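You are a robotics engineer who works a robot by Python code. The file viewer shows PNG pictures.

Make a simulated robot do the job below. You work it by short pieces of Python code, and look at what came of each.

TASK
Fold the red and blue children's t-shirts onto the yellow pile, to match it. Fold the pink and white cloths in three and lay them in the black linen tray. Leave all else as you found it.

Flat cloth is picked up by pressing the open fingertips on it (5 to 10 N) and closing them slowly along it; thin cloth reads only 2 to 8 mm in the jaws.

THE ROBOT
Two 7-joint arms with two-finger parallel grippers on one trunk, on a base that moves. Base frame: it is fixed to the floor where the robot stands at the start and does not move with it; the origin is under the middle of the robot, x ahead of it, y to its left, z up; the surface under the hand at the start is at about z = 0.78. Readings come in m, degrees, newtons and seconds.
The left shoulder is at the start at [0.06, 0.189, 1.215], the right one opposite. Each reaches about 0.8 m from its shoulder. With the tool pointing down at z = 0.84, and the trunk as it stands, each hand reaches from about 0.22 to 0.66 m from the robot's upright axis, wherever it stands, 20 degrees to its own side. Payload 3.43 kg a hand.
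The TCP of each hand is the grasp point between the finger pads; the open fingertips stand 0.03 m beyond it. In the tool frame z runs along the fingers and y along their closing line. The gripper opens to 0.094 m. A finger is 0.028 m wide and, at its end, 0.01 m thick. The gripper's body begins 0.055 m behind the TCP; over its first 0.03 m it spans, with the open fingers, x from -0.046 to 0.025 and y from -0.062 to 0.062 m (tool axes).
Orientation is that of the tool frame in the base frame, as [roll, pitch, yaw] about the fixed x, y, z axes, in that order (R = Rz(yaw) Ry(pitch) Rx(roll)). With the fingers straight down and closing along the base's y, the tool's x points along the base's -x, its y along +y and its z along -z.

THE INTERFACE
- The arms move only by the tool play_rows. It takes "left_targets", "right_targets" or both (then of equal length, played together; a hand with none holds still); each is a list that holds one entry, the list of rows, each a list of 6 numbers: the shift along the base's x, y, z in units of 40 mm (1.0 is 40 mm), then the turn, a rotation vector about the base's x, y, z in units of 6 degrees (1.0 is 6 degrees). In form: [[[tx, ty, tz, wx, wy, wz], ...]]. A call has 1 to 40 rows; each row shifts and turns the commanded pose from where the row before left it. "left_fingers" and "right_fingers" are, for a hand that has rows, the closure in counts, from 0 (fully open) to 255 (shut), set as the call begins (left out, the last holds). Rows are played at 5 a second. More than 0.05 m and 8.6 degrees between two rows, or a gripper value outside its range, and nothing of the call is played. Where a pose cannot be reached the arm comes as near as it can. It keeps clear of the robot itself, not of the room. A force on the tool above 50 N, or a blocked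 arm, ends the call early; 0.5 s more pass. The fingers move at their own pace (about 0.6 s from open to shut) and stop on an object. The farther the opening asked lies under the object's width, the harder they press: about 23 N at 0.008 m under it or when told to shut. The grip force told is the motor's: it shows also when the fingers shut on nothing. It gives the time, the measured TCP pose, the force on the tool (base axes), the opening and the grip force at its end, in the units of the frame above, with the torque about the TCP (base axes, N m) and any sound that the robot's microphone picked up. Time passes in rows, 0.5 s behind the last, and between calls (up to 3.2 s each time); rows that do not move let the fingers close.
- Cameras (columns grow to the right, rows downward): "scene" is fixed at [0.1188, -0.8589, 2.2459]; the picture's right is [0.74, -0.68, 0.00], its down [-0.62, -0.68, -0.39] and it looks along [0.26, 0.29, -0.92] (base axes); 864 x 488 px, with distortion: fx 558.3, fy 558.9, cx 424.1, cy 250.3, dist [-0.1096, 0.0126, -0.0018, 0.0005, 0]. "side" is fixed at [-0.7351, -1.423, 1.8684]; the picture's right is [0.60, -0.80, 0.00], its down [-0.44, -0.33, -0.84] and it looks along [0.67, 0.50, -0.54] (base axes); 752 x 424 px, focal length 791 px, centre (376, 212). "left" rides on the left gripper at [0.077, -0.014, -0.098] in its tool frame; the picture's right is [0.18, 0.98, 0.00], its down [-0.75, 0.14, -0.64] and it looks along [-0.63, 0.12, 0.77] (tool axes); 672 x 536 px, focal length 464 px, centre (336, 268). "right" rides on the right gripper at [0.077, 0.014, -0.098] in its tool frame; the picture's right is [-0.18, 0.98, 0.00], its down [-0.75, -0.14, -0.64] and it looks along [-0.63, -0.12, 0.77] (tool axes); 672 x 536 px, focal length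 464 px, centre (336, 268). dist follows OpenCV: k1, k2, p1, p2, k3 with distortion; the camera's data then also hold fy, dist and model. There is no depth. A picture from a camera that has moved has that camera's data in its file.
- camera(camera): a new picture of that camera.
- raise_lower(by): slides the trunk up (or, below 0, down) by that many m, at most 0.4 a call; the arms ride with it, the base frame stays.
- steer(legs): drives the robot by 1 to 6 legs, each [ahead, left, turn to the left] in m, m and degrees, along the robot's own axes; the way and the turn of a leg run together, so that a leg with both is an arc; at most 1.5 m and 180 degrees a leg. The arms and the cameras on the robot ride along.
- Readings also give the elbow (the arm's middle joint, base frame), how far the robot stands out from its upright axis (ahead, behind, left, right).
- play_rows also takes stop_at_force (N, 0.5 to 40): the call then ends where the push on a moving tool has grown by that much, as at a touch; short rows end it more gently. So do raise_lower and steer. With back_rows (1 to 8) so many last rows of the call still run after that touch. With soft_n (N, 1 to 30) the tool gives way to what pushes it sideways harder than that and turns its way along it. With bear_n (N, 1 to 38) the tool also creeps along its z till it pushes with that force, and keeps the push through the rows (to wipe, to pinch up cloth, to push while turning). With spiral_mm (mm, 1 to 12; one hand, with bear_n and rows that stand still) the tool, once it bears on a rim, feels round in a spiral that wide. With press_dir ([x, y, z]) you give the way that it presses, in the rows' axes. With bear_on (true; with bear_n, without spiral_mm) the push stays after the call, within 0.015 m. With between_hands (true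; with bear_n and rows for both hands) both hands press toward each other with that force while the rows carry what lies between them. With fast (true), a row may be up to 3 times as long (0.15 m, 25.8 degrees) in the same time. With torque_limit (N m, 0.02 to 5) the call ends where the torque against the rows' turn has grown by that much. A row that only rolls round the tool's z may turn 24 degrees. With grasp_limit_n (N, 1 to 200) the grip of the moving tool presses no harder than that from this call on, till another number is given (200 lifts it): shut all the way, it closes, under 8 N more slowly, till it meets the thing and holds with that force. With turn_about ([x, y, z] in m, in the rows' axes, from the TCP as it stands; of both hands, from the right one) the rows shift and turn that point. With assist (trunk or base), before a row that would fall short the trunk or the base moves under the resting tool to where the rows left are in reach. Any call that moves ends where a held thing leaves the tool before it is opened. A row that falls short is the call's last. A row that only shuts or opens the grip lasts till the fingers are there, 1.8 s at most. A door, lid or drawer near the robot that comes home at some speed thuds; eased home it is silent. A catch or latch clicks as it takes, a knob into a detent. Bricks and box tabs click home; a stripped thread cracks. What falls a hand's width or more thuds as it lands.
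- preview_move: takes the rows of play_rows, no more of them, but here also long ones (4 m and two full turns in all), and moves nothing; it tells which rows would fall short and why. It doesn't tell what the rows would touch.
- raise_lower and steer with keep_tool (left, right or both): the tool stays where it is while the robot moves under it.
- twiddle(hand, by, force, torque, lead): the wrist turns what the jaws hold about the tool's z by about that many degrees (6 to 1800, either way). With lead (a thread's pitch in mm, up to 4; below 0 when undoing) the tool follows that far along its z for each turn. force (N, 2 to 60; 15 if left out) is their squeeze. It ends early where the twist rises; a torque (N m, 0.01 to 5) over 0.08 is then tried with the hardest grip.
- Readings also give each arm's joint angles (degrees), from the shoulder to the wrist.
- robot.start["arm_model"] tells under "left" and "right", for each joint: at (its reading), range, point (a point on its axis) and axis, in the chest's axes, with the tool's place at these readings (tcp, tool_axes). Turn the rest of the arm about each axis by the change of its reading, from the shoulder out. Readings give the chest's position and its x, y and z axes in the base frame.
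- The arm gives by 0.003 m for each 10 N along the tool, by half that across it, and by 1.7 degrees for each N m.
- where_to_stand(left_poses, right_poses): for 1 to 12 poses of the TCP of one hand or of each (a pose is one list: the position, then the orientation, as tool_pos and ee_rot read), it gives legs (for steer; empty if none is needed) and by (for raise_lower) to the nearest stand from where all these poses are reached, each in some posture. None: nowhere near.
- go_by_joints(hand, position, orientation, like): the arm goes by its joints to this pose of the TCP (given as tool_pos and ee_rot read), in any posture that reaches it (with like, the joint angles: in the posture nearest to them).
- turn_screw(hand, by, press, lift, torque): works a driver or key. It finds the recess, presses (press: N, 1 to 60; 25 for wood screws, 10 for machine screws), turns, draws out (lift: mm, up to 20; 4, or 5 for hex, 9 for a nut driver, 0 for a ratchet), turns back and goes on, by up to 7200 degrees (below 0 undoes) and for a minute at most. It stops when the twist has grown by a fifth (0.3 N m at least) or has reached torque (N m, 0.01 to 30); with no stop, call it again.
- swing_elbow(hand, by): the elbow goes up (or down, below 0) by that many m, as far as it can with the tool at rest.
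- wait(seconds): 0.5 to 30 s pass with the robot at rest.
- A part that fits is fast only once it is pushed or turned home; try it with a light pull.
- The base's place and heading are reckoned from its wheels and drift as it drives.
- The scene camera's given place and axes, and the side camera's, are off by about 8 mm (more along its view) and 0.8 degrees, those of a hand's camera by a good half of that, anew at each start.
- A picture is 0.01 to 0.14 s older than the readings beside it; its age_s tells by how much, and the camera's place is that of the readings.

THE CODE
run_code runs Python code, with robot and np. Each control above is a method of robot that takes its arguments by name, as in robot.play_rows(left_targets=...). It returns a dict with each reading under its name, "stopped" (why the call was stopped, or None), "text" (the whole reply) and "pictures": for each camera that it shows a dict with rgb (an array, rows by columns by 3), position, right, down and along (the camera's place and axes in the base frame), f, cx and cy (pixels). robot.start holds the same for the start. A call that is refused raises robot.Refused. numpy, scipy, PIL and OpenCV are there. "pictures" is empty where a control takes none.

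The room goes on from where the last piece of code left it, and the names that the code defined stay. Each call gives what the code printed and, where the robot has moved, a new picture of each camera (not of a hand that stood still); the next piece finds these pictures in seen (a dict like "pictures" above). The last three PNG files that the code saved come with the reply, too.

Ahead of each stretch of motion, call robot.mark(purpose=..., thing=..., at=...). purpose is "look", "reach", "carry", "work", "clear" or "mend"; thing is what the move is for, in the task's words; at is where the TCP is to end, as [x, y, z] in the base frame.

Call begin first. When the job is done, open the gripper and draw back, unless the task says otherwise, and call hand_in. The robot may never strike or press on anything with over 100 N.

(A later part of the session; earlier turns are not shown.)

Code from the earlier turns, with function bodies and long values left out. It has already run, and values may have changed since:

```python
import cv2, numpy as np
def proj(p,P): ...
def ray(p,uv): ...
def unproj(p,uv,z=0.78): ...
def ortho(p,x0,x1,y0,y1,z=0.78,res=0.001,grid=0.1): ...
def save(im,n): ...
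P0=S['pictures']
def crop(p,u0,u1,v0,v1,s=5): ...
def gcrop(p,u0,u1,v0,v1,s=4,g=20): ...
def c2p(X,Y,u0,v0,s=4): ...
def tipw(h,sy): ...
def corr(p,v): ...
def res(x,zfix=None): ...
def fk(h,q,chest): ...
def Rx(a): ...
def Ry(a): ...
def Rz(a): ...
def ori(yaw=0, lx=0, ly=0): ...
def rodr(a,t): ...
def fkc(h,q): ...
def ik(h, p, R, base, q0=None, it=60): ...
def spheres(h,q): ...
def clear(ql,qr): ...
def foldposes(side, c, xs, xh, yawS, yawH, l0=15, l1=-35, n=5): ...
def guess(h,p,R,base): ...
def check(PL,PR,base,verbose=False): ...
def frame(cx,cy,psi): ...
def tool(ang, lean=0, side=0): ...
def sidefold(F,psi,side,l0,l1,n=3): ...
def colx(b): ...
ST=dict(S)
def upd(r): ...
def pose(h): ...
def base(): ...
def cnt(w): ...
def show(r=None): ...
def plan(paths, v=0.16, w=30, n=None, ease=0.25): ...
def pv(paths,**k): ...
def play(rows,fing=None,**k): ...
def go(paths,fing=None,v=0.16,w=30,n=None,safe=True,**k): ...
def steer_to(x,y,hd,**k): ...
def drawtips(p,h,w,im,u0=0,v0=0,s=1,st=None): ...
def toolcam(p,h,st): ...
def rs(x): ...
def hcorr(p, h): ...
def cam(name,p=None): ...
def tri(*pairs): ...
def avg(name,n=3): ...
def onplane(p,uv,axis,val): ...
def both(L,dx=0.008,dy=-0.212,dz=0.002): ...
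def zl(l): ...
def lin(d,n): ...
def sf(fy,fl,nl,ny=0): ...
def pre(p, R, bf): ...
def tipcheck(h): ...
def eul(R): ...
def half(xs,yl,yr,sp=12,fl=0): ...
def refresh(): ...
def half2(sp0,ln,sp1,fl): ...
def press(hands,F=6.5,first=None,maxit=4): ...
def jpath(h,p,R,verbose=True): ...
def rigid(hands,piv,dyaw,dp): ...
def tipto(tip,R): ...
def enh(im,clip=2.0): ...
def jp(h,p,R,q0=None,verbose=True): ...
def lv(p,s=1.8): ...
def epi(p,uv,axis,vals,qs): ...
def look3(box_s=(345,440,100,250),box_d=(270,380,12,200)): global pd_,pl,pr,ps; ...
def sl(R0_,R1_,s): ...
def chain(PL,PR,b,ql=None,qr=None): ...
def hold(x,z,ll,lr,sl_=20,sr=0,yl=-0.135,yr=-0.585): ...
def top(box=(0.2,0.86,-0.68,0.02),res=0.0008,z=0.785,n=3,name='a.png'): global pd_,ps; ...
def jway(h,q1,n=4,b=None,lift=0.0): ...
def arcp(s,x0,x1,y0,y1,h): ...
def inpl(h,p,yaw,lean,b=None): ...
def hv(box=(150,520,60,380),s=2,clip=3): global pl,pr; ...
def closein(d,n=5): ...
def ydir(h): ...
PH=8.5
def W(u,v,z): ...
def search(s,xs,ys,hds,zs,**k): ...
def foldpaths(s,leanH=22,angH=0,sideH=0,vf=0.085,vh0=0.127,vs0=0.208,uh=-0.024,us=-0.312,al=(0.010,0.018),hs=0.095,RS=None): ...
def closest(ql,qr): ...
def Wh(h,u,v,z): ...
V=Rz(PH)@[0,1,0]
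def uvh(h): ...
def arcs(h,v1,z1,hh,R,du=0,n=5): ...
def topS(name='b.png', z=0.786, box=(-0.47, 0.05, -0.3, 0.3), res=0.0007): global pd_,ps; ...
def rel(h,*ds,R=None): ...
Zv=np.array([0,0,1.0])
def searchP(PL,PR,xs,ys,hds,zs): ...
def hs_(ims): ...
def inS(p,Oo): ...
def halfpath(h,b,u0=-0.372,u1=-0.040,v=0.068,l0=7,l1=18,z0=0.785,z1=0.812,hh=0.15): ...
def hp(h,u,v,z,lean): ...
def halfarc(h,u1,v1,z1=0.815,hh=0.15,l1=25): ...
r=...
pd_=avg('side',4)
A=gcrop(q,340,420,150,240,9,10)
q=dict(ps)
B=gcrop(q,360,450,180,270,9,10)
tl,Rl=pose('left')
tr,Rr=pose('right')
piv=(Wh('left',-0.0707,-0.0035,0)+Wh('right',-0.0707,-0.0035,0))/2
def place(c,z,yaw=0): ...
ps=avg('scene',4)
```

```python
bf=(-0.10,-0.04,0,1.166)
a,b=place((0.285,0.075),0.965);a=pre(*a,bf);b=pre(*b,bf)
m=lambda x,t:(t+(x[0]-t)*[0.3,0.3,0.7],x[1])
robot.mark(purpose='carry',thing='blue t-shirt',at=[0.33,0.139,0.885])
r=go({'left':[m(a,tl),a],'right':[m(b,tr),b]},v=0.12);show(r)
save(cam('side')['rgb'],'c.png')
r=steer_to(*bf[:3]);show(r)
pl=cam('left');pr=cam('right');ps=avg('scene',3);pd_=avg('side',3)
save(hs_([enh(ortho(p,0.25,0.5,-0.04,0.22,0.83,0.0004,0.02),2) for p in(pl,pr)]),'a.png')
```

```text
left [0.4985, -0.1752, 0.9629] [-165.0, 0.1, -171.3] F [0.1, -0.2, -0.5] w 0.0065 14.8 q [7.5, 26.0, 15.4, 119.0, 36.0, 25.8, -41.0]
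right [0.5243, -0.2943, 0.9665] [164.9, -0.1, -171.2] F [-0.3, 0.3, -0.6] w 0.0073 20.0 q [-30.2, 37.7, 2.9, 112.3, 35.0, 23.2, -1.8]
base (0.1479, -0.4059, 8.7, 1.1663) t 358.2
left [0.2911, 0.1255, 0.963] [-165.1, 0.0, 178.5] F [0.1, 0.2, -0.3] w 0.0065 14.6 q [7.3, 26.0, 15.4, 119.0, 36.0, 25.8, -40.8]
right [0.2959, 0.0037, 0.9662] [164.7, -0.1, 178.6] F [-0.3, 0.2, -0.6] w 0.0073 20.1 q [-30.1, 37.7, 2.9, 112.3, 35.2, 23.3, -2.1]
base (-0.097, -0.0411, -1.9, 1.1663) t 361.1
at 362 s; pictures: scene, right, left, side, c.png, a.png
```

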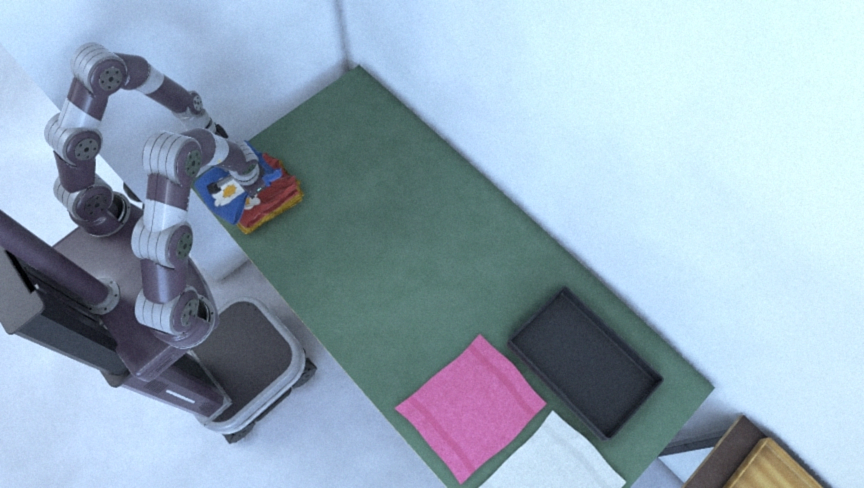

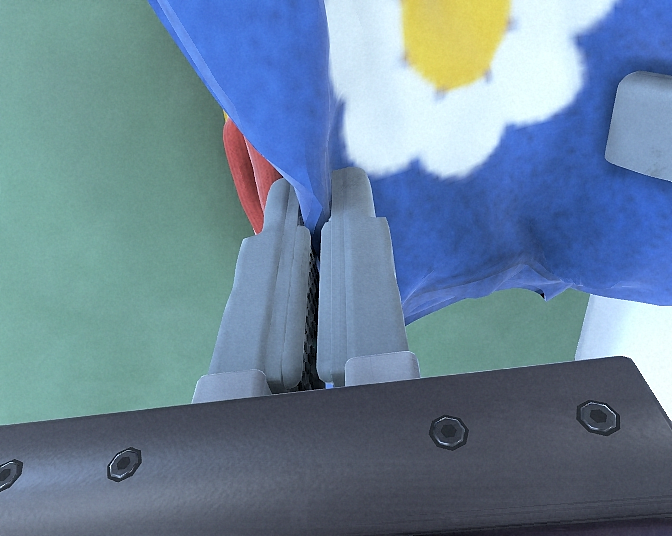

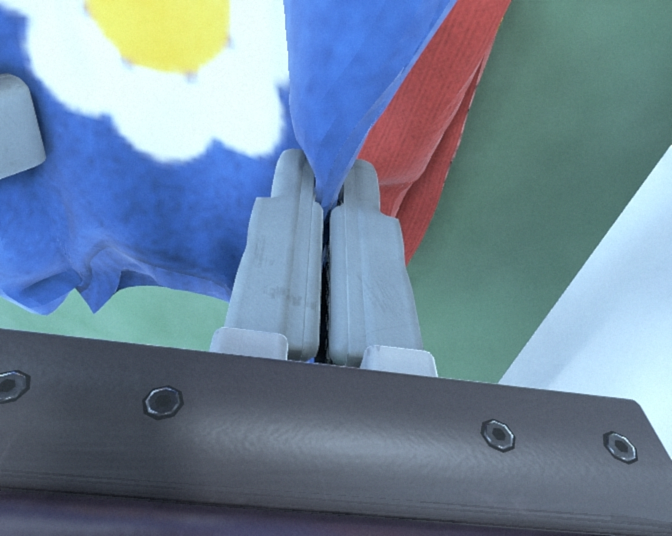

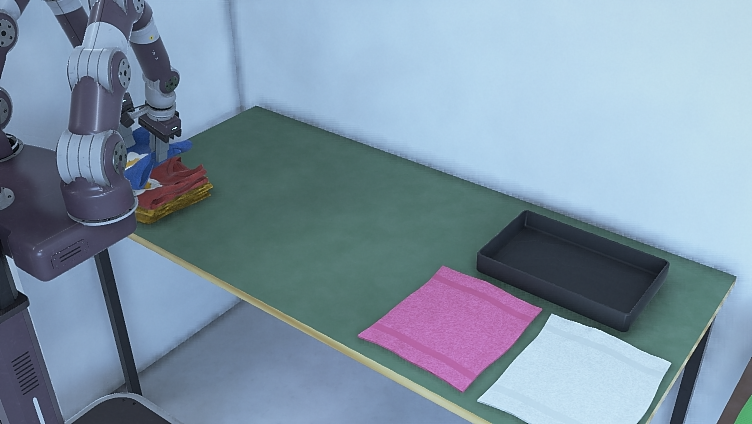

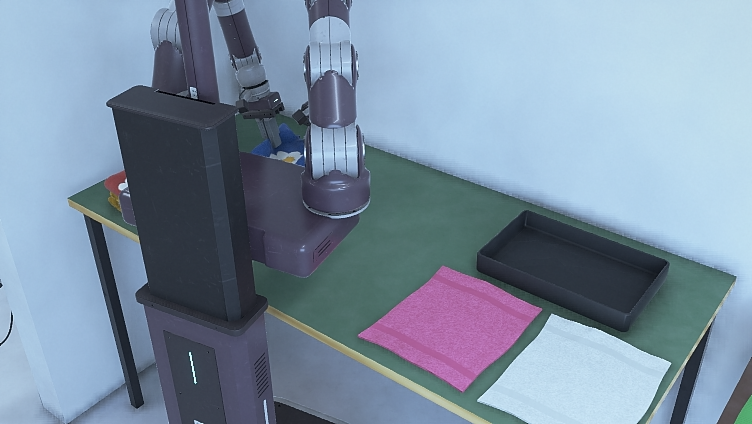

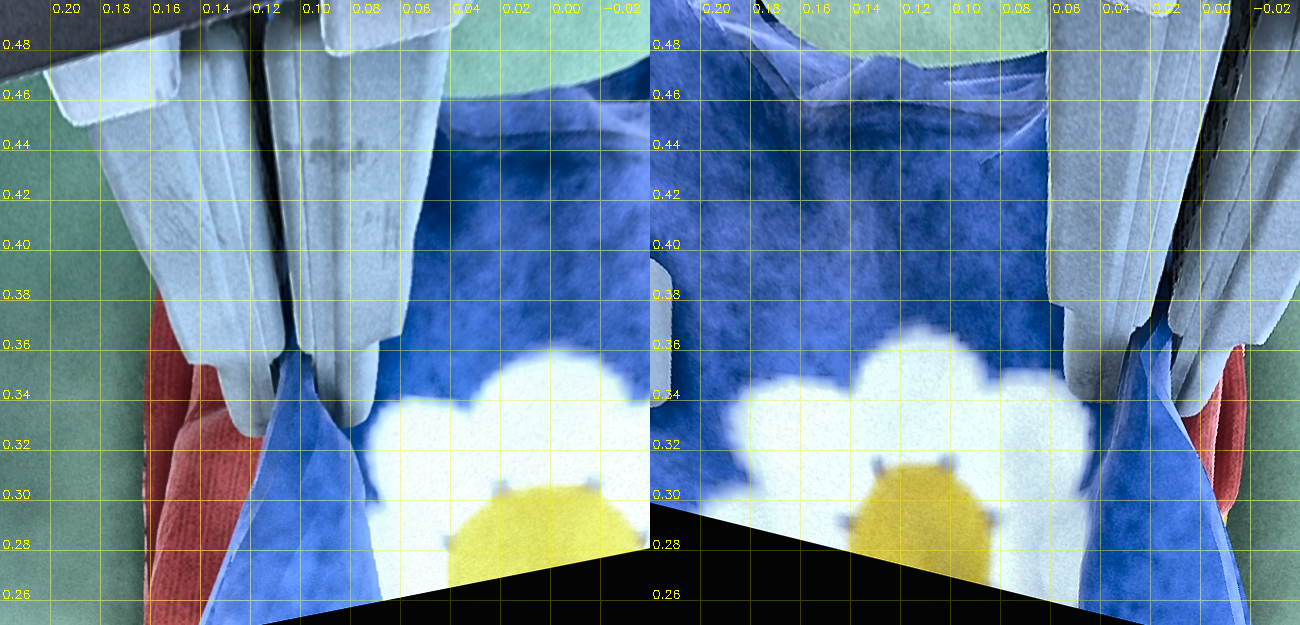

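```python
q=dict(ps);q['rgb']=enh(ps['rgb'],2);A=gcrop(q,185,315,135,245,7,10)
drawtips(ps,'right',0.007,A,185,135,7)
q=dict(pd_);q['rgb']=enh(pd_['rgb'],2);B=gcrop(q,110,225,115,225,7,10)
drawtips(pd_,'right',0.007,B,110,115,7)
save(hs_([A,B]),'a.png')
print('table left edge',np.round(unproj(pl,[(500,384),(671,146)],0.781),3))
```

```text
table left edge [[0.513 0.265 0.781]
 [0.295 0.274 0.781]]
at 362 s; pictures: a.png
```

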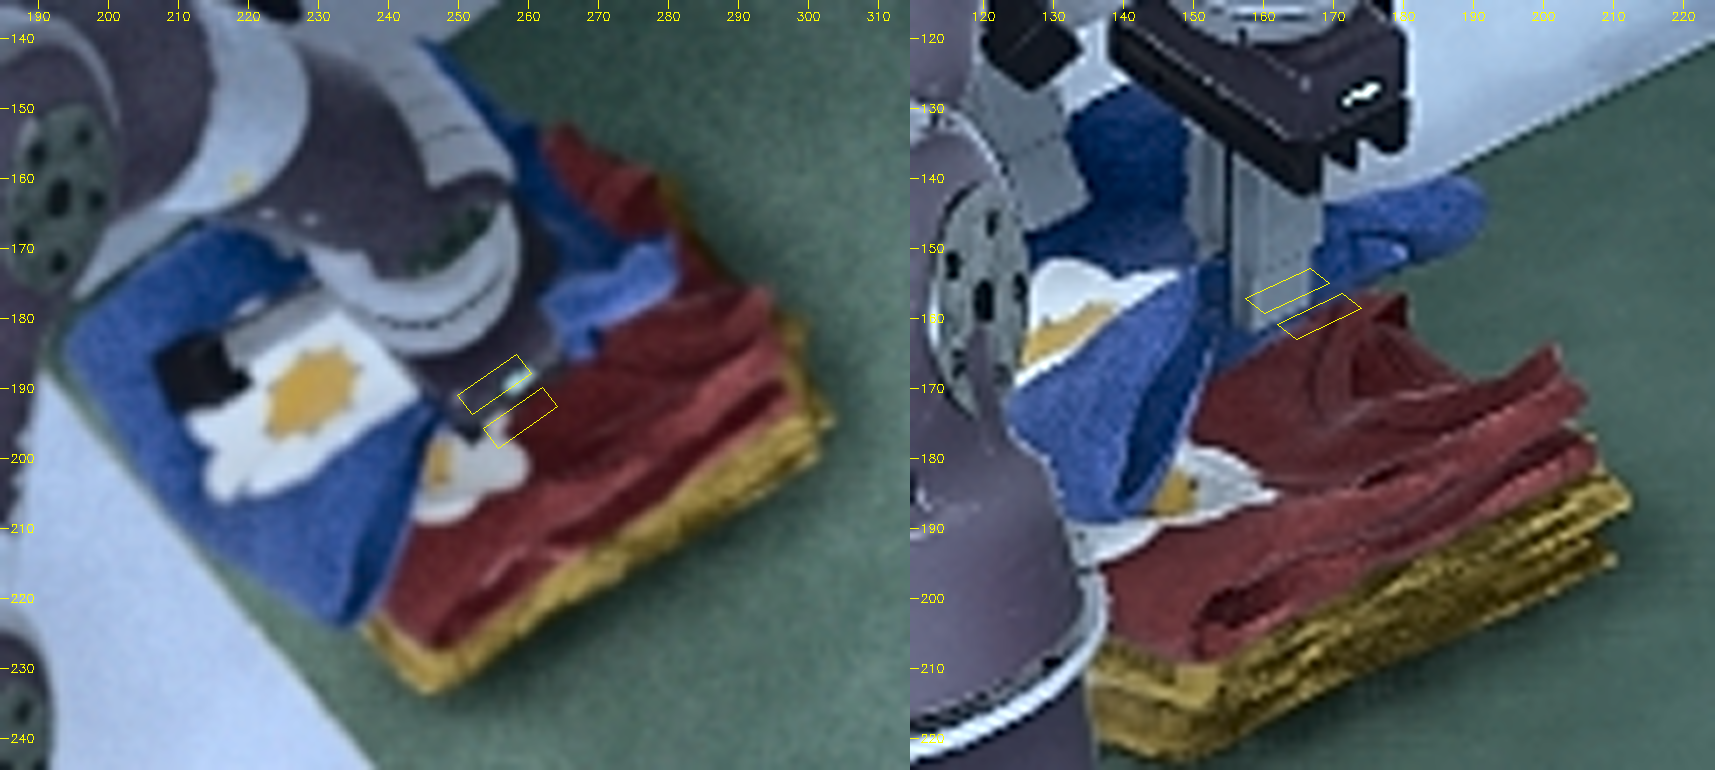

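```python
for n,a,b in [('blue fold R',(234,222),(139,188)),('blue far R',(280,172),(191,145)),('red fold R',(246,227),(151,208)),('red far R',(294,178),(203,166)),('red far R low',(297,190),(207,179)),('yellow fold R',(246,233),(152,214)),('yellow far',(303,194),(212,186))]:
    print(n,tri((ps,a),(pd_,b)))
print(unproj(ps,[(194,184)],0.915))
t,R=pose('right');P=t+R@[0.014,-0.0135,0.03];print(P,proj(pd_,P),proj(pd_,P+[0,0.018,0]),proj(pd_,P+[-0.005,0.018,0]))
```

```text
blue fold R (array([ 0.1979, -0.0015,  0.9042]), array([0.0001, 0.0001]))
blue far R (array([0.382 , 0.021 , 0.9332]), array([0.0015, 0.0015]))
red fold R (array([0.2201, 0.0026, 0.8358]), array([0.0023, 0.0023]))
red far R (array([0.4158, 0.0285, 0.8546]), array([0.0013, 0.0013]))
red far R low (array([0.4032, 0.0044, 0.83  ]), array([0.0017, 0.0017]))
yellow fold R (array([ 0.2102, -0.0099,  0.8288]), array([0.0033, 0.0033]))
yellow far (array([ 0.4119, -0.0034,  0.807 ]), array([0.0001, 0.0001]))
[[0.17926338 0.17089011 0.915     ]]
[ 0.28172276 -0.00106037  0.93372548] [[164.74891293 163.0057858 ]] [[159.8680776  160.82873352]] [[158.23714324 161.64069607]]
at 362 s; pictures: none, as the robot has not moved
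```

```python
d1=np.array([0.040,0.009,-0.03]);d2=np.array([0.043,0.009,-0.072])
r=go({'left':rel('left',d1,d2),'right':rel('right',d1,d2)},v=0.06);show(r)
ps=avg('scene',3);pd_=avg('side',3)
def pileview(name='a.png'):
    global ps,pd_
    ps=avg('scene',3);pd_=avg('side',3)
    q=dict(ps);q['rgb']=enh(ps['rgb'],2);A=gcrop(q,185,315,135,245,7,10)
    q=dict(pd_);q['rgb']=enh(pd_['rgb'],2);B=gcrop(q,95,225,120,230,7,10)
    save(hs_([A,B]),name)
pileview()
```

```text
left [0.3332, 0.1363, 0.8907] [-165.0, 0.0, 178.5] F [-0.6, 0.4, 0.3] w 0.0065 14.4 q [8.1, 40.7, 18.1, 104.8, 39.8, 23.5, -45.8]
right [0.3372, 0.0141, 0.8943] [164.9, 0.0, 178.7] F [0.0, 0.1, -0.3] w 0.0073 19.7 q [-28.4, 51.8, 4.6, 98.6, 37.9, 21.9, -6.7]
base (-0.097, -0.041, -1.9, 1.1663) t 363.9
at 372 s; pictures: scene, right, left, side, a.png
```

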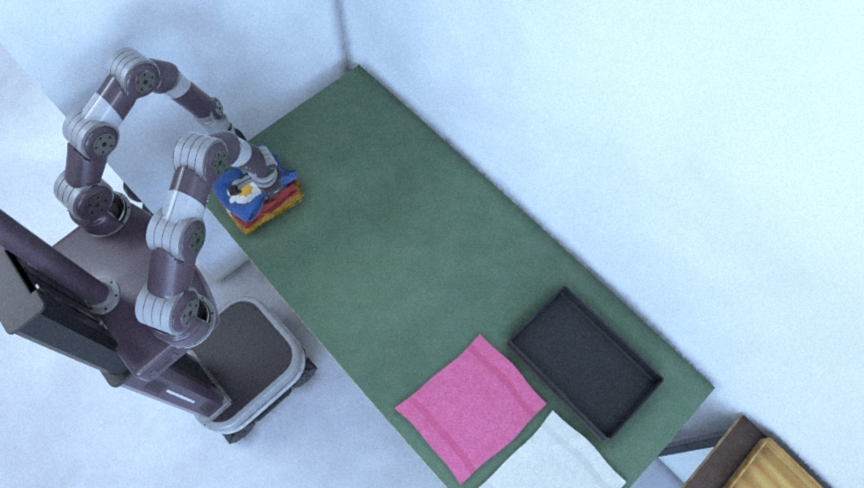

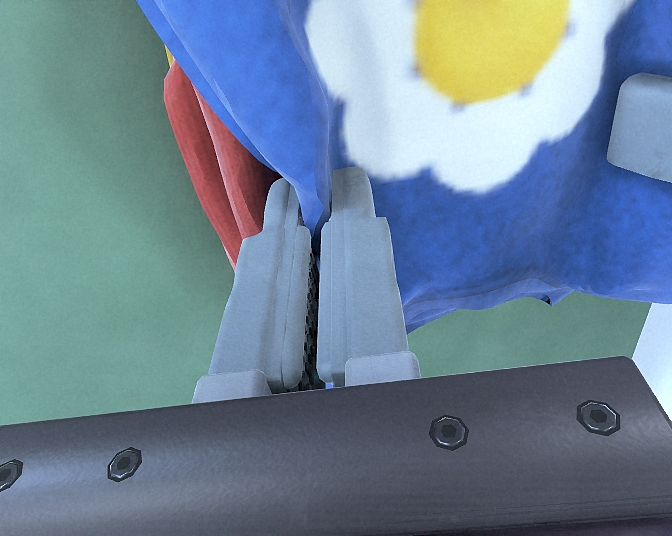

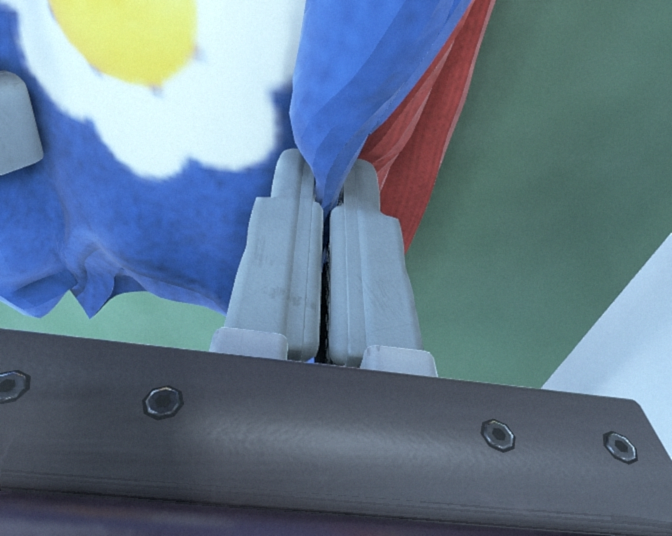

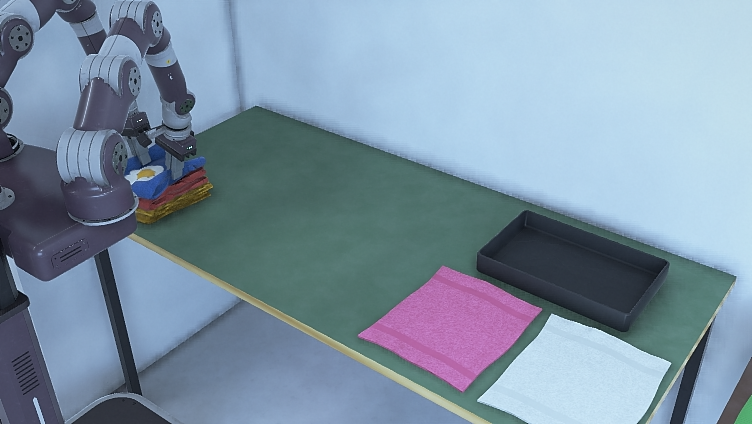

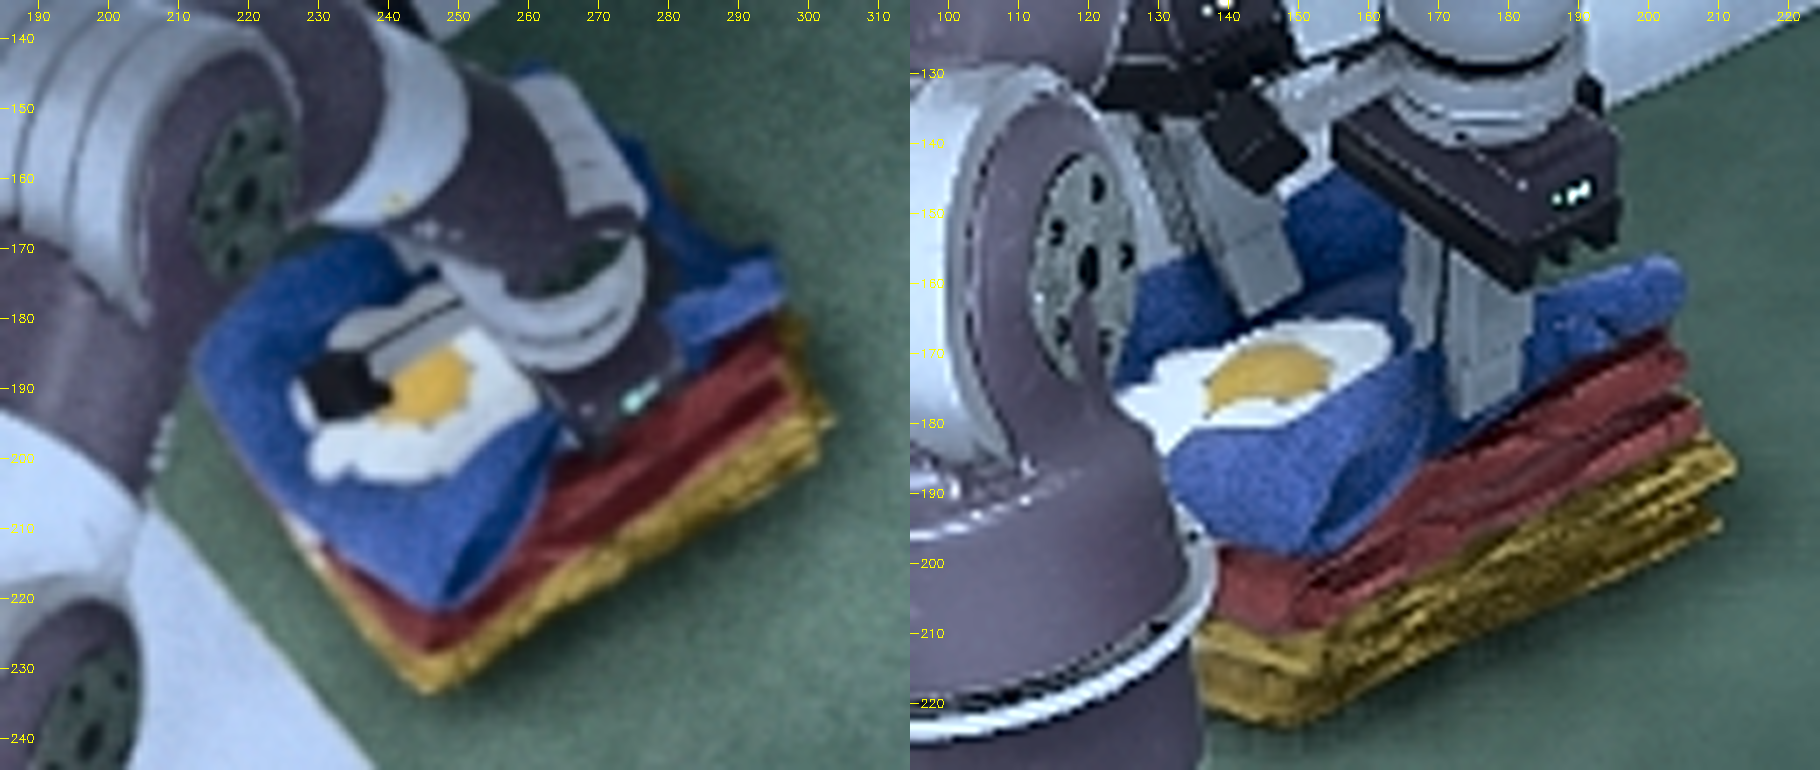

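```python
def tip(h): t,R=pose(h);return t+R@[0,0,0.03]
pl_,pr_=tip('left'),tip('right');print(pl_,pr_)
Y=np.array([0,1.0,0])
A=[tipto(pl_+Y*0.012-Zv*0.001,Rz(-1.5)@Rx(-11)@tool(0)),tipto(pl_+Y*0.055-Zv*0.002,Rz(-1.5)@Rx(-2)@tool(0))]
B=[tipto(pr_-Y*0.012-Zv*0.003,Rz(-1.5)@Rx(11)@tool(0)),tipto(pr_-Y*0.057-Zv*0.005,Rz(-1.5)@Rx(2)@tool(0))]
_=chain(A,B,base())
robot.mark(purpose='clear',thing='blue t-shirt',at=[0.30,0.16,0.98])
r=go({'left':A,'right':B},{'left':cnt(0.03),'right':cnt(0.03)},v=0.04);show(r)
A=[tipto(pl_+Y*0.058+Zv*0.03,tool(0)),tipto(pl_+Y*0.04+Zv*0.10+[-0.06,0,0],tool(0))]
B=[tipto(pr_-Y*0.06+Zv*0.03,tool(0)),tipto(pr_-Y*0.06+Zv*0.10+[-0.06,0,0],tool(0))]
r=go({'left':A,'right':B},v=0.14);show(r);pileview()
```

```text
[0.33299675 0.12853809 0.86172223] [0.3373773  0.02191312 0.86533582]
[0.333 0.146 0.89 ] [  8.  42.  16. 106.  32.  21. -38.] 0.0002 | [0.337 0.004 0.892] [-29.  54.   2.  98.  26.  23.   5.] 0.0001 [0.026 0.17 ]
[0.333 0.185 0.89 ] [  9.  44.  11. 109.   7.  17. -15.] 0.0001 | [ 0.337 -0.036  0.89 ] [-28.  54.   0. 100.   4.  25.  24.] 0.0002 [0.077 0.169]
left [0.3328, 0.1846, 0.8903] [-177.7, 0.0, 178.4] F [0.2, -0.6, 0.2] w 0.0295 0.0 q [8.7, 42.4, 12.6, 108.7, 7.7, 16.6, -16.2]
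right [0.3379, -0.0353, 0.8905] [178.0, -0.2, 178.5] F [-0.1, 0.5, 0.4] w 0.0304 0.0 q [-27.9, 52.8, 1.8, 100.2, 4.5, 24.4, 23.8]
base (-0.0971, -0.041, -1.9, 1.1663) t 376.1
left [0.2739, 0.168, 0.9912] [179.6, -0.1, -179.9] F [0.1, -0.4, 0.0] w 0.0295 0.0 q [5.2, 19.2, 11.3, 125.2, -1.0, 24.2, -2.7]
right [0.2779, -0.0383, 0.9955] [179.9, 0.4, 179.9] F [0.2, 0.3, 0.2] w 0.0304 0.0 q [-32.7, 31.6, 0.5, 115.7, -0.2, 31.7, 31.4]
base (-0.097, -0.041, -1.9, 1.1601) t 378.8
at 379 s; pictures: scene, right, left, side, a.png
```

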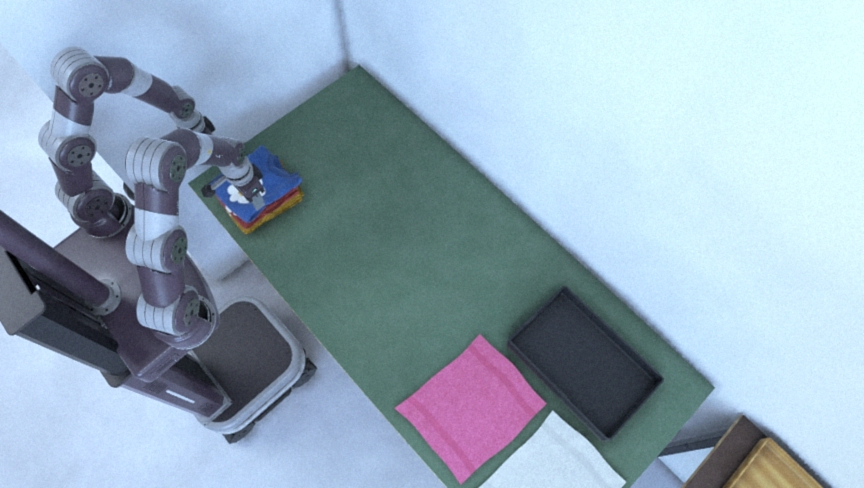

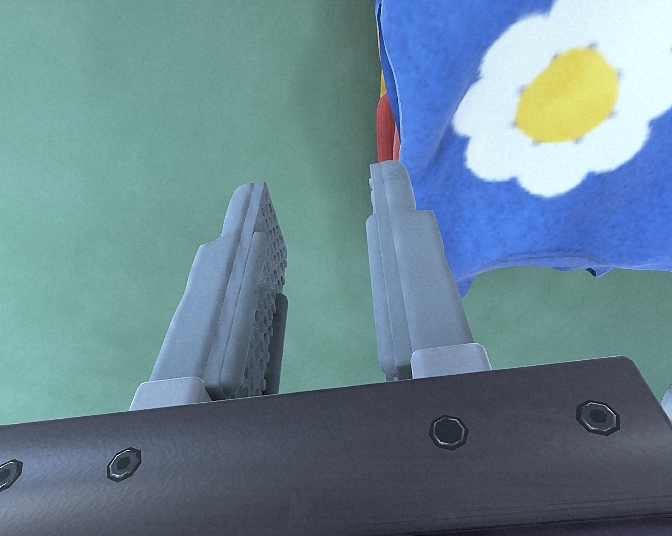

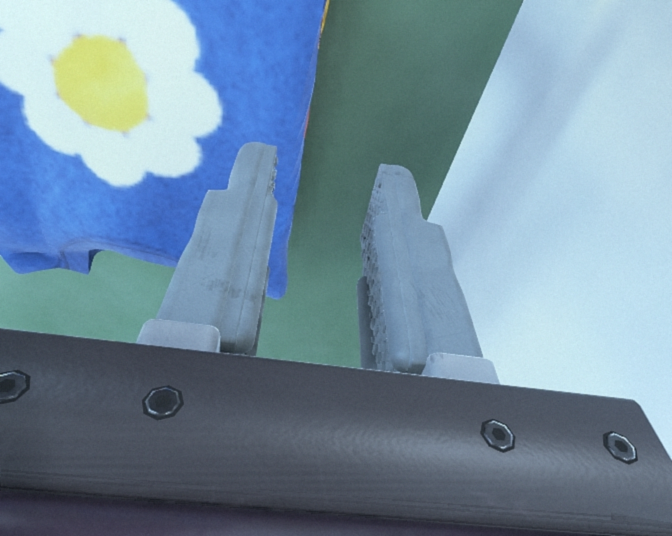

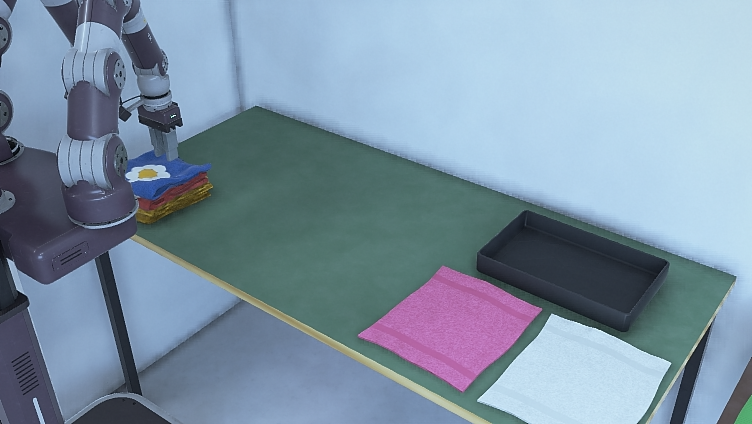

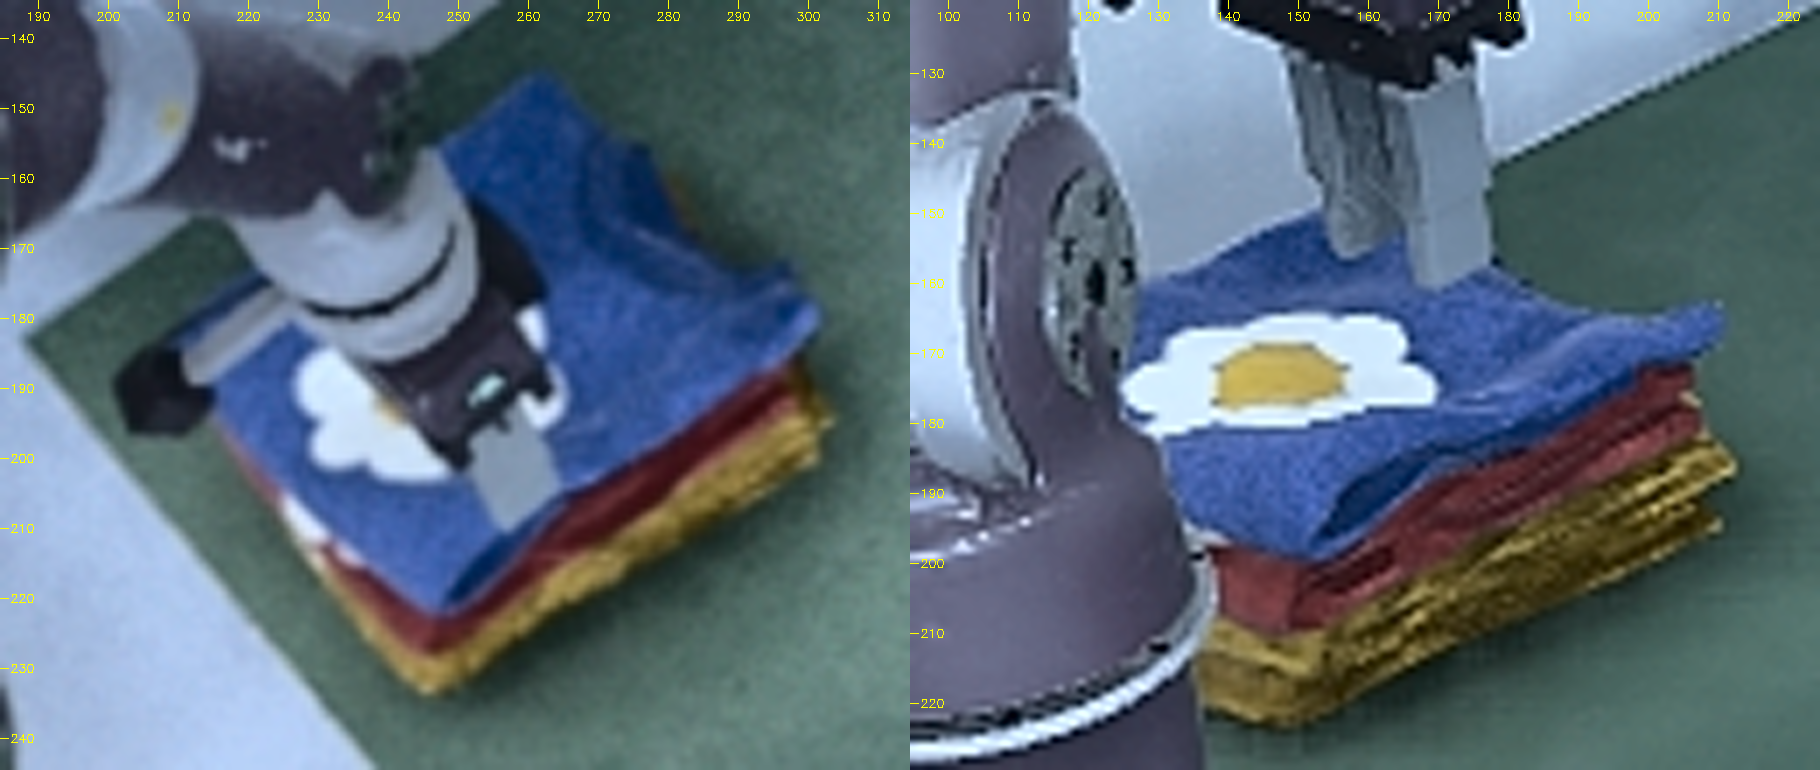

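```python
show()
ps=avg('scene',4);pd_=avg('side',4)
save(hs_([enh(ortho(p,0.15,0.87,-1.25,-0.6,0.784,0.0008,0.05)) for p in(ps,pd_)]),'a.png')
save(hs_([enh(ortho(p,0.48,0.87,-1.15,-0.65,0.838,0.0007,0.05),4) for p in(ps,pd_)]),'b.png')
```

```text
left [0.2739, 0.168, 0.9912] [179.6, -0.1, -179.9] F [0.1, -0.4, 0.0] w 0.0295 0.0 q [5.2, 19.2, 11.3, 125.2, -1.0, 24.2, -2.7]
right [0.2779, -0.0383, 0.9955] [179.9, 0.4, 179.9] F [0.2, 0.3, 0.2] w 0.0304 0.0 q [-32.7, 31.6, 0.5, 115.7, -0.2, 31.7, 31.4]
base (-0.097, -0.041, -1.9, 1.1601) t 378.8
at 379 s; pictures: a.png, b.png
```

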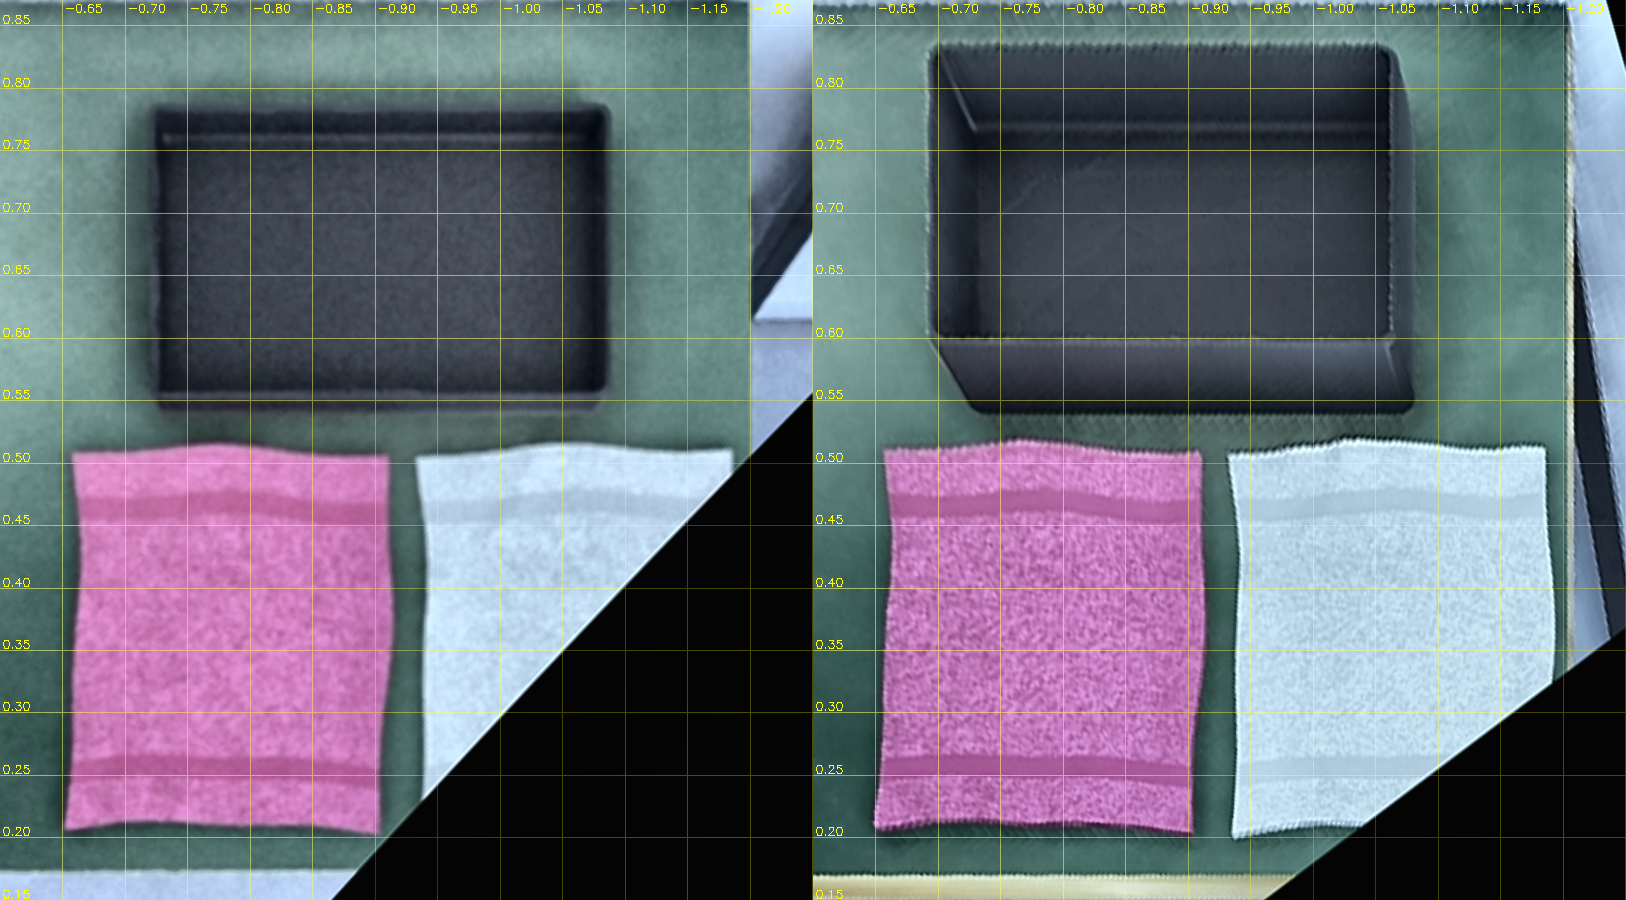

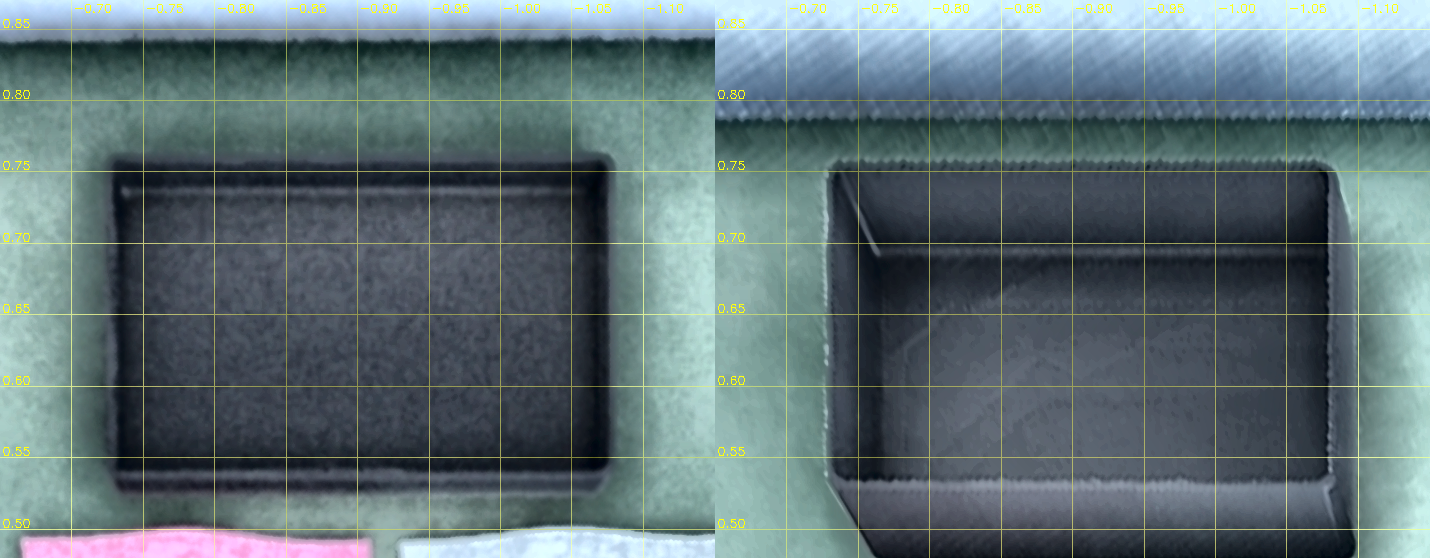

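```python
print('front-left leg foot',np.round(unproj(pd_,[(128,408),(141,402)],0.0),3))
print('front-left leg top',onplane(pd_,(84,216),2,0.75),onplane(pd_,(100,222),2,0.75))
for z in(0.7,0.75,0.8): print('neighbour',z,np.round(unproj(ps,[(742,415),(680,487),(820,487)],z),3).tolist())
print('back right leg',tri((ps,(715,441)),(pd_,(690,400))))
save(hs_([gcrop(ps,620,864,340,488,3),gcrop(pd_,560,752,276,424,3)]),'a.png')
```

```text
front-left leg foot [[0.184 0.277 0.   ]
 [0.226 0.265 0.   ]]
front-left leg top [0.1703 0.2274 0.75  ] [0.1779 0.1703 0.75  ]
neighbour 0.7 [[0.908, -1.324, 0.7], [0.628, -1.317, 0.7], [0.914, -1.609, 0.7]]
neighbour 0.75 [[0.883, -1.309, 0.75], [0.612, -1.303, 0.75], [0.888, -1.585, 0.75]]
neighbour 0.8 [[0.858, -1.294, 0.8], [0.595, -1.288, 0.8], [0.863, -1.56, 0.8]]
back right leg (array([ 0.7923, -1.2732,  0.5434]), array([0.0978, 0.0978]))
at 379 s; pictures: a.png
```

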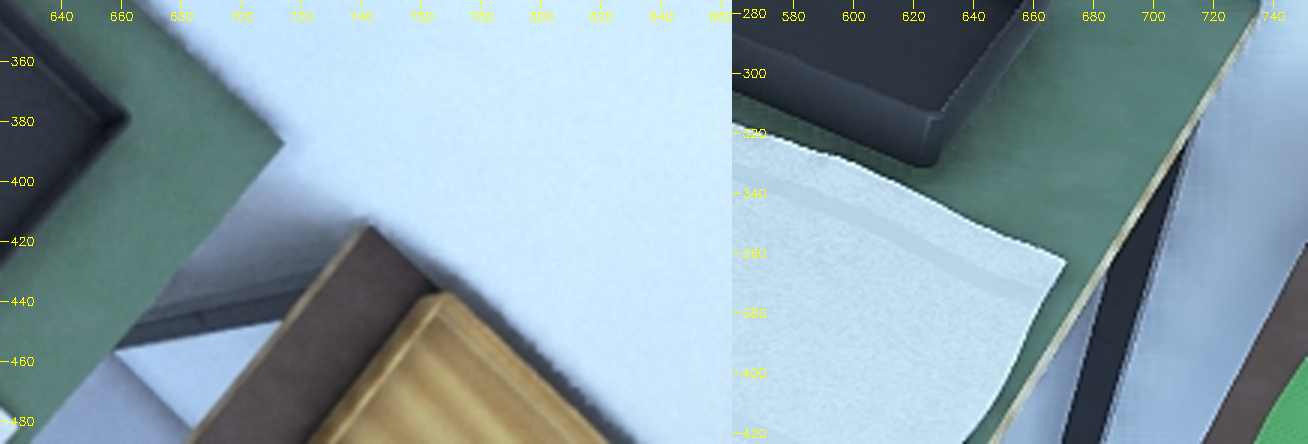

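```python
save(gcrop(ps,170,340,280,460,5,10),'a.png')
for z in(0.05,0.15,0.25):
    print(z,np.round(unproj(ps,[(316,368),(306,355),(262,303),(236,442),(232,432),(272,403)],z)[:,:2]-[-0.097,-0.022],3).tolist())
```

```text
0.05 [[0.217, -0.203], [0.219, -0.134], [0.216, 0.165], [-0.195, -0.223], [-0.185, -0.182], [0.001, -0.196]]
0.15 [[0.217, -0.231], [0.219, -0.166], [0.216, 0.12], [-0.176, -0.251], [-0.167, -0.212], [0.011, -0.225]]
0.25 [[0.217, -0.26], [0.219, -0.198], [0.216, 0.074], [-0.158, -0.278], [-0.148, -0.241], [0.02, -0.254]]
at 379 s; pictures: a.png
```

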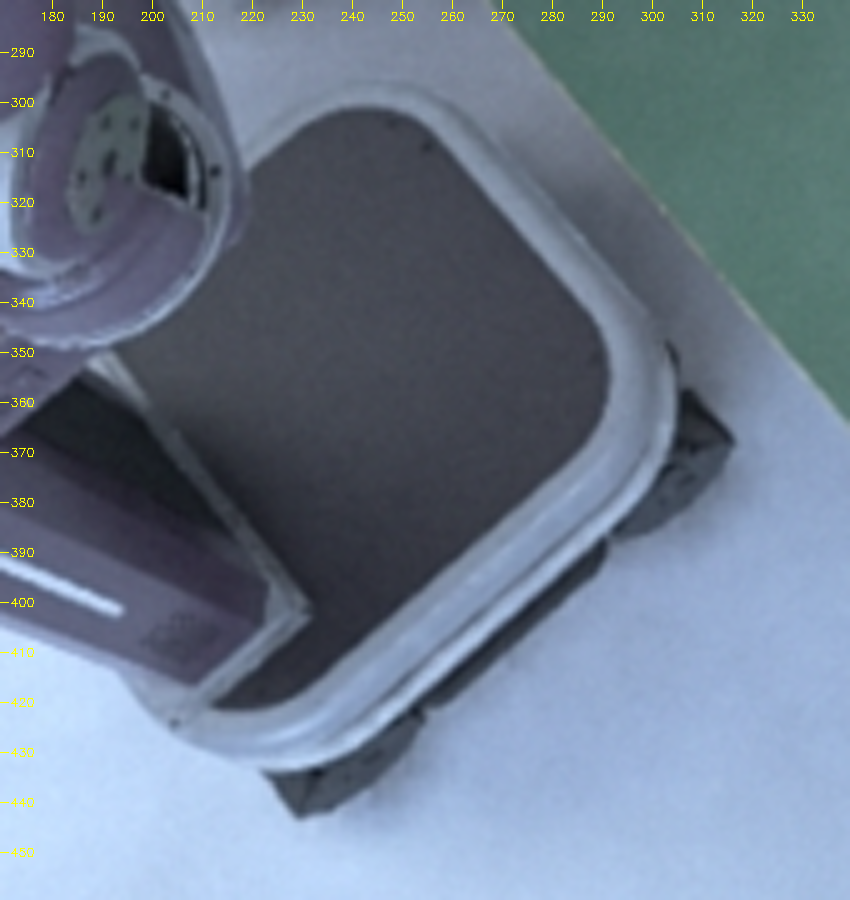

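```python
def cp(h,x,y,z,lean=0,b=None,yaw=0):
    s=1 if h=='left' else -1;p=np.array([x,y,z]);return tipto(p,inpl(h,p,yaw-90*s,lean,b)[1])
cy=-0.80
for bx,bz in((-0.06,1.16),(-0.06,1.12),(-0.05,1.16)):
    b=(bx,cy,0,bz);xs=[(0.21,0.87),(0.215,0.782),(0.30,0.85),(0.41,0.795),(0.48,0.84),(0.495,0.782),(0.41,0.85),(0.30,0.80)]
    A=[cp('left',x,cy+0.103,z,0,b) for x,z in xs];B=[cp('right',x,cy-0.103,z,0,b) for x,z in xs]
    print(b,check(A,B,b))
b=(-0.06,cy,0,1.16)
_=chain([cp('left',x,cy+0.103,z,0,b) for x,z in xs],[cp('right',x,cy-0.103,z,0,b) for x,z in xs],b,[-20,40,25,125,0,-10,-70],[-20,40,25,125,0,-10,-70])
```

```text
(-0.06, -0.8, 0, 1.16) (0.0, 0.073, 0.055)
(-0.06, -0.8, 0, 1.12) (0.0, 0.084, 0.055)
(-0.05, -0.8, 0, 1.16) (0.0, 0.069, 0.045)
[ 0.21  -0.697  0.9  ] [-22.  28.  22. 135.   0.  -5. -68.] 0.0002 | [ 0.21  -0.903  0.9  ] [-22.  28.  22. 135.  -0.  -5. -68.] 0.0002 [0.084 0.055]
[ 0.215 -0.697  0.812] [-22.  45.  28. 123.   0. -16. -68.] 0.0 | [ 0.215 -0.903  0.812] [-21.  45.  29. 123.  -0. -16. -68.] 0.0 [0.059 0.078]
[ 0.3   -0.697  0.88 ] [-16.  38.  16. 119.   0.   7. -74.] 0.0001 | [ 0.3   -0.903  0.88 ] [-16.  38.  16. 119.   0.   7. -75.] 0.0 [0.106 0.145]
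[ 0.41  -0.697  0.825] [-12.  58.  10.  92.  -0.  20. -78.] 0.0 | [ 0.41  -0.903  0.825] [-12.  58.  10.  92.   0.  20. -78.] 0.0 [0.106 0.252]
[ 0.48  -0.697  0.87 ] [-10.  63.   2.  79.  -0.  37. -80.] 0.0 | [ 0.48  -0.903  0.87 ] [-10.  63.   2.  79.   0.  37. -80.] 0.0 [0.106 0.294]
[ 0.495 -0.697  0.812] [-10.  74.   1.  69.  -0.  37. -80.] 0.0002 | [ 0.495 -0.903  0.812] [-10.  74.   1.  69.   0.  37. -80.] 0.0002 [0.106 0.294]
[ 0.41  -0.697  0.88 ] [-12.  50.   8.  97.  -0.  25. -78.] 0.0 | [ 0.41  -0.903  0.88 ] [-12.  50.   8.  97.   0.  25. -78.] 0.0 [0.106 0.255]
[ 0.3   -0.697  0.83 ] [-16.  46.  19. 114.   0.   1. -75.] 0.0001 | [ 0.3   -0.903  0.83 ] [-16.  46.  19. 114.   1.   1. -75.] 0.0001 [0.098 0.15 ]
at 379 s; pictures: none, as the robot has not moved
```

```python
robot.mark(purpose='reach',thing='pink cloth',at=[0.22,-0.696,0.9])
r=steer_to(-0.06,-0.80,0);print(base())
a=cp('left',0.225,-0.696,0.865,4);b=cp('right',0.225,-0.901,0.865,4)
q1,e=ik('left',*a,base(),[-22,28,22,135,0,-5,-68]);q2,e2=ik('right',*b,base(),[-22,28,22,135,0,-5,-68])
A=jway('left',q1,lift=0.01);B=jway('right',q2,lift=0.01);_=chain(A,B,base())
r=go({'left':A,'right':B},{'left':cnt(0.034),'right':cnt(0.034)},v=0.2,w=42);show(r)
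pl=cam('left');pr=cam('right')
save(hs_([enh(ortho(pl,0.15,0.33,-0.82,-0.62,0.784,0.0003,0.02),2),enh(ortho(pr,0.15,0.33,-0.98,-0.78,0.784,0.0003,0.02),2)]),'a.png')
```

```text
(-0.0483, -0.7781, 0.3, 1.1602)
[ 0.302 -0.6    0.969] [ -3.  20.  14. 128.  -1.  17. -18.] 0.0001 | [ 0.31  -0.801  0.966] [-29.  31.   4. 122.  -0.  21.   5.] 0.0 [0.049 0.103]
[ 0.282 -0.638  0.946] [-11.  22.  17. 130.  -1.   9. -33.] 0.0002 | [ 0.288 -0.838  0.939] [-25.  30.   9. 129.  -0.  10. -20.] 0.0002 [0.057 0.099]
[ 0.255 -0.67   0.92 ] [-19.  24.  21. 132.  -3.  -0. -45.] 0.0 | [ 0.258 -0.872  0.915] [-21.  29.  15. 135.  -3.  -2. -44.] 0.0003 [0.079 0.091]
[ 0.223 -0.695  0.895] [-27.  24.  29. 131.  -0.  -9. -63.] 0.0002 | [ 0.223 -0.902  0.895] [-17.  27.  25. 138.  -0. -14. -73.] 0.0002 [0.092 0.05 ]
left [0.2238, -0.6948, 0.8956] [176.5, 1.8, 90.1] F [0.1, -0.5, 0.5] w 0.0334 0.1 q [-26.7, 27.1, 23.4, 135.1, 0.1, -9.6, -63.5]
right [0.2228, -0.9023, 0.8956] [-176.2, 1.3, -90.1] F [0.0, 0.6, 0.2] w 0.0343 0.1 q [-16.4, 24.7, 27.0, 136.9, -0.5, -12.7, -72.7]
base (-0.0483, -0.7782, 0.3, 1.1573) t 386.8
at 387 s; pictures: scene, right, left, side, a.png
```

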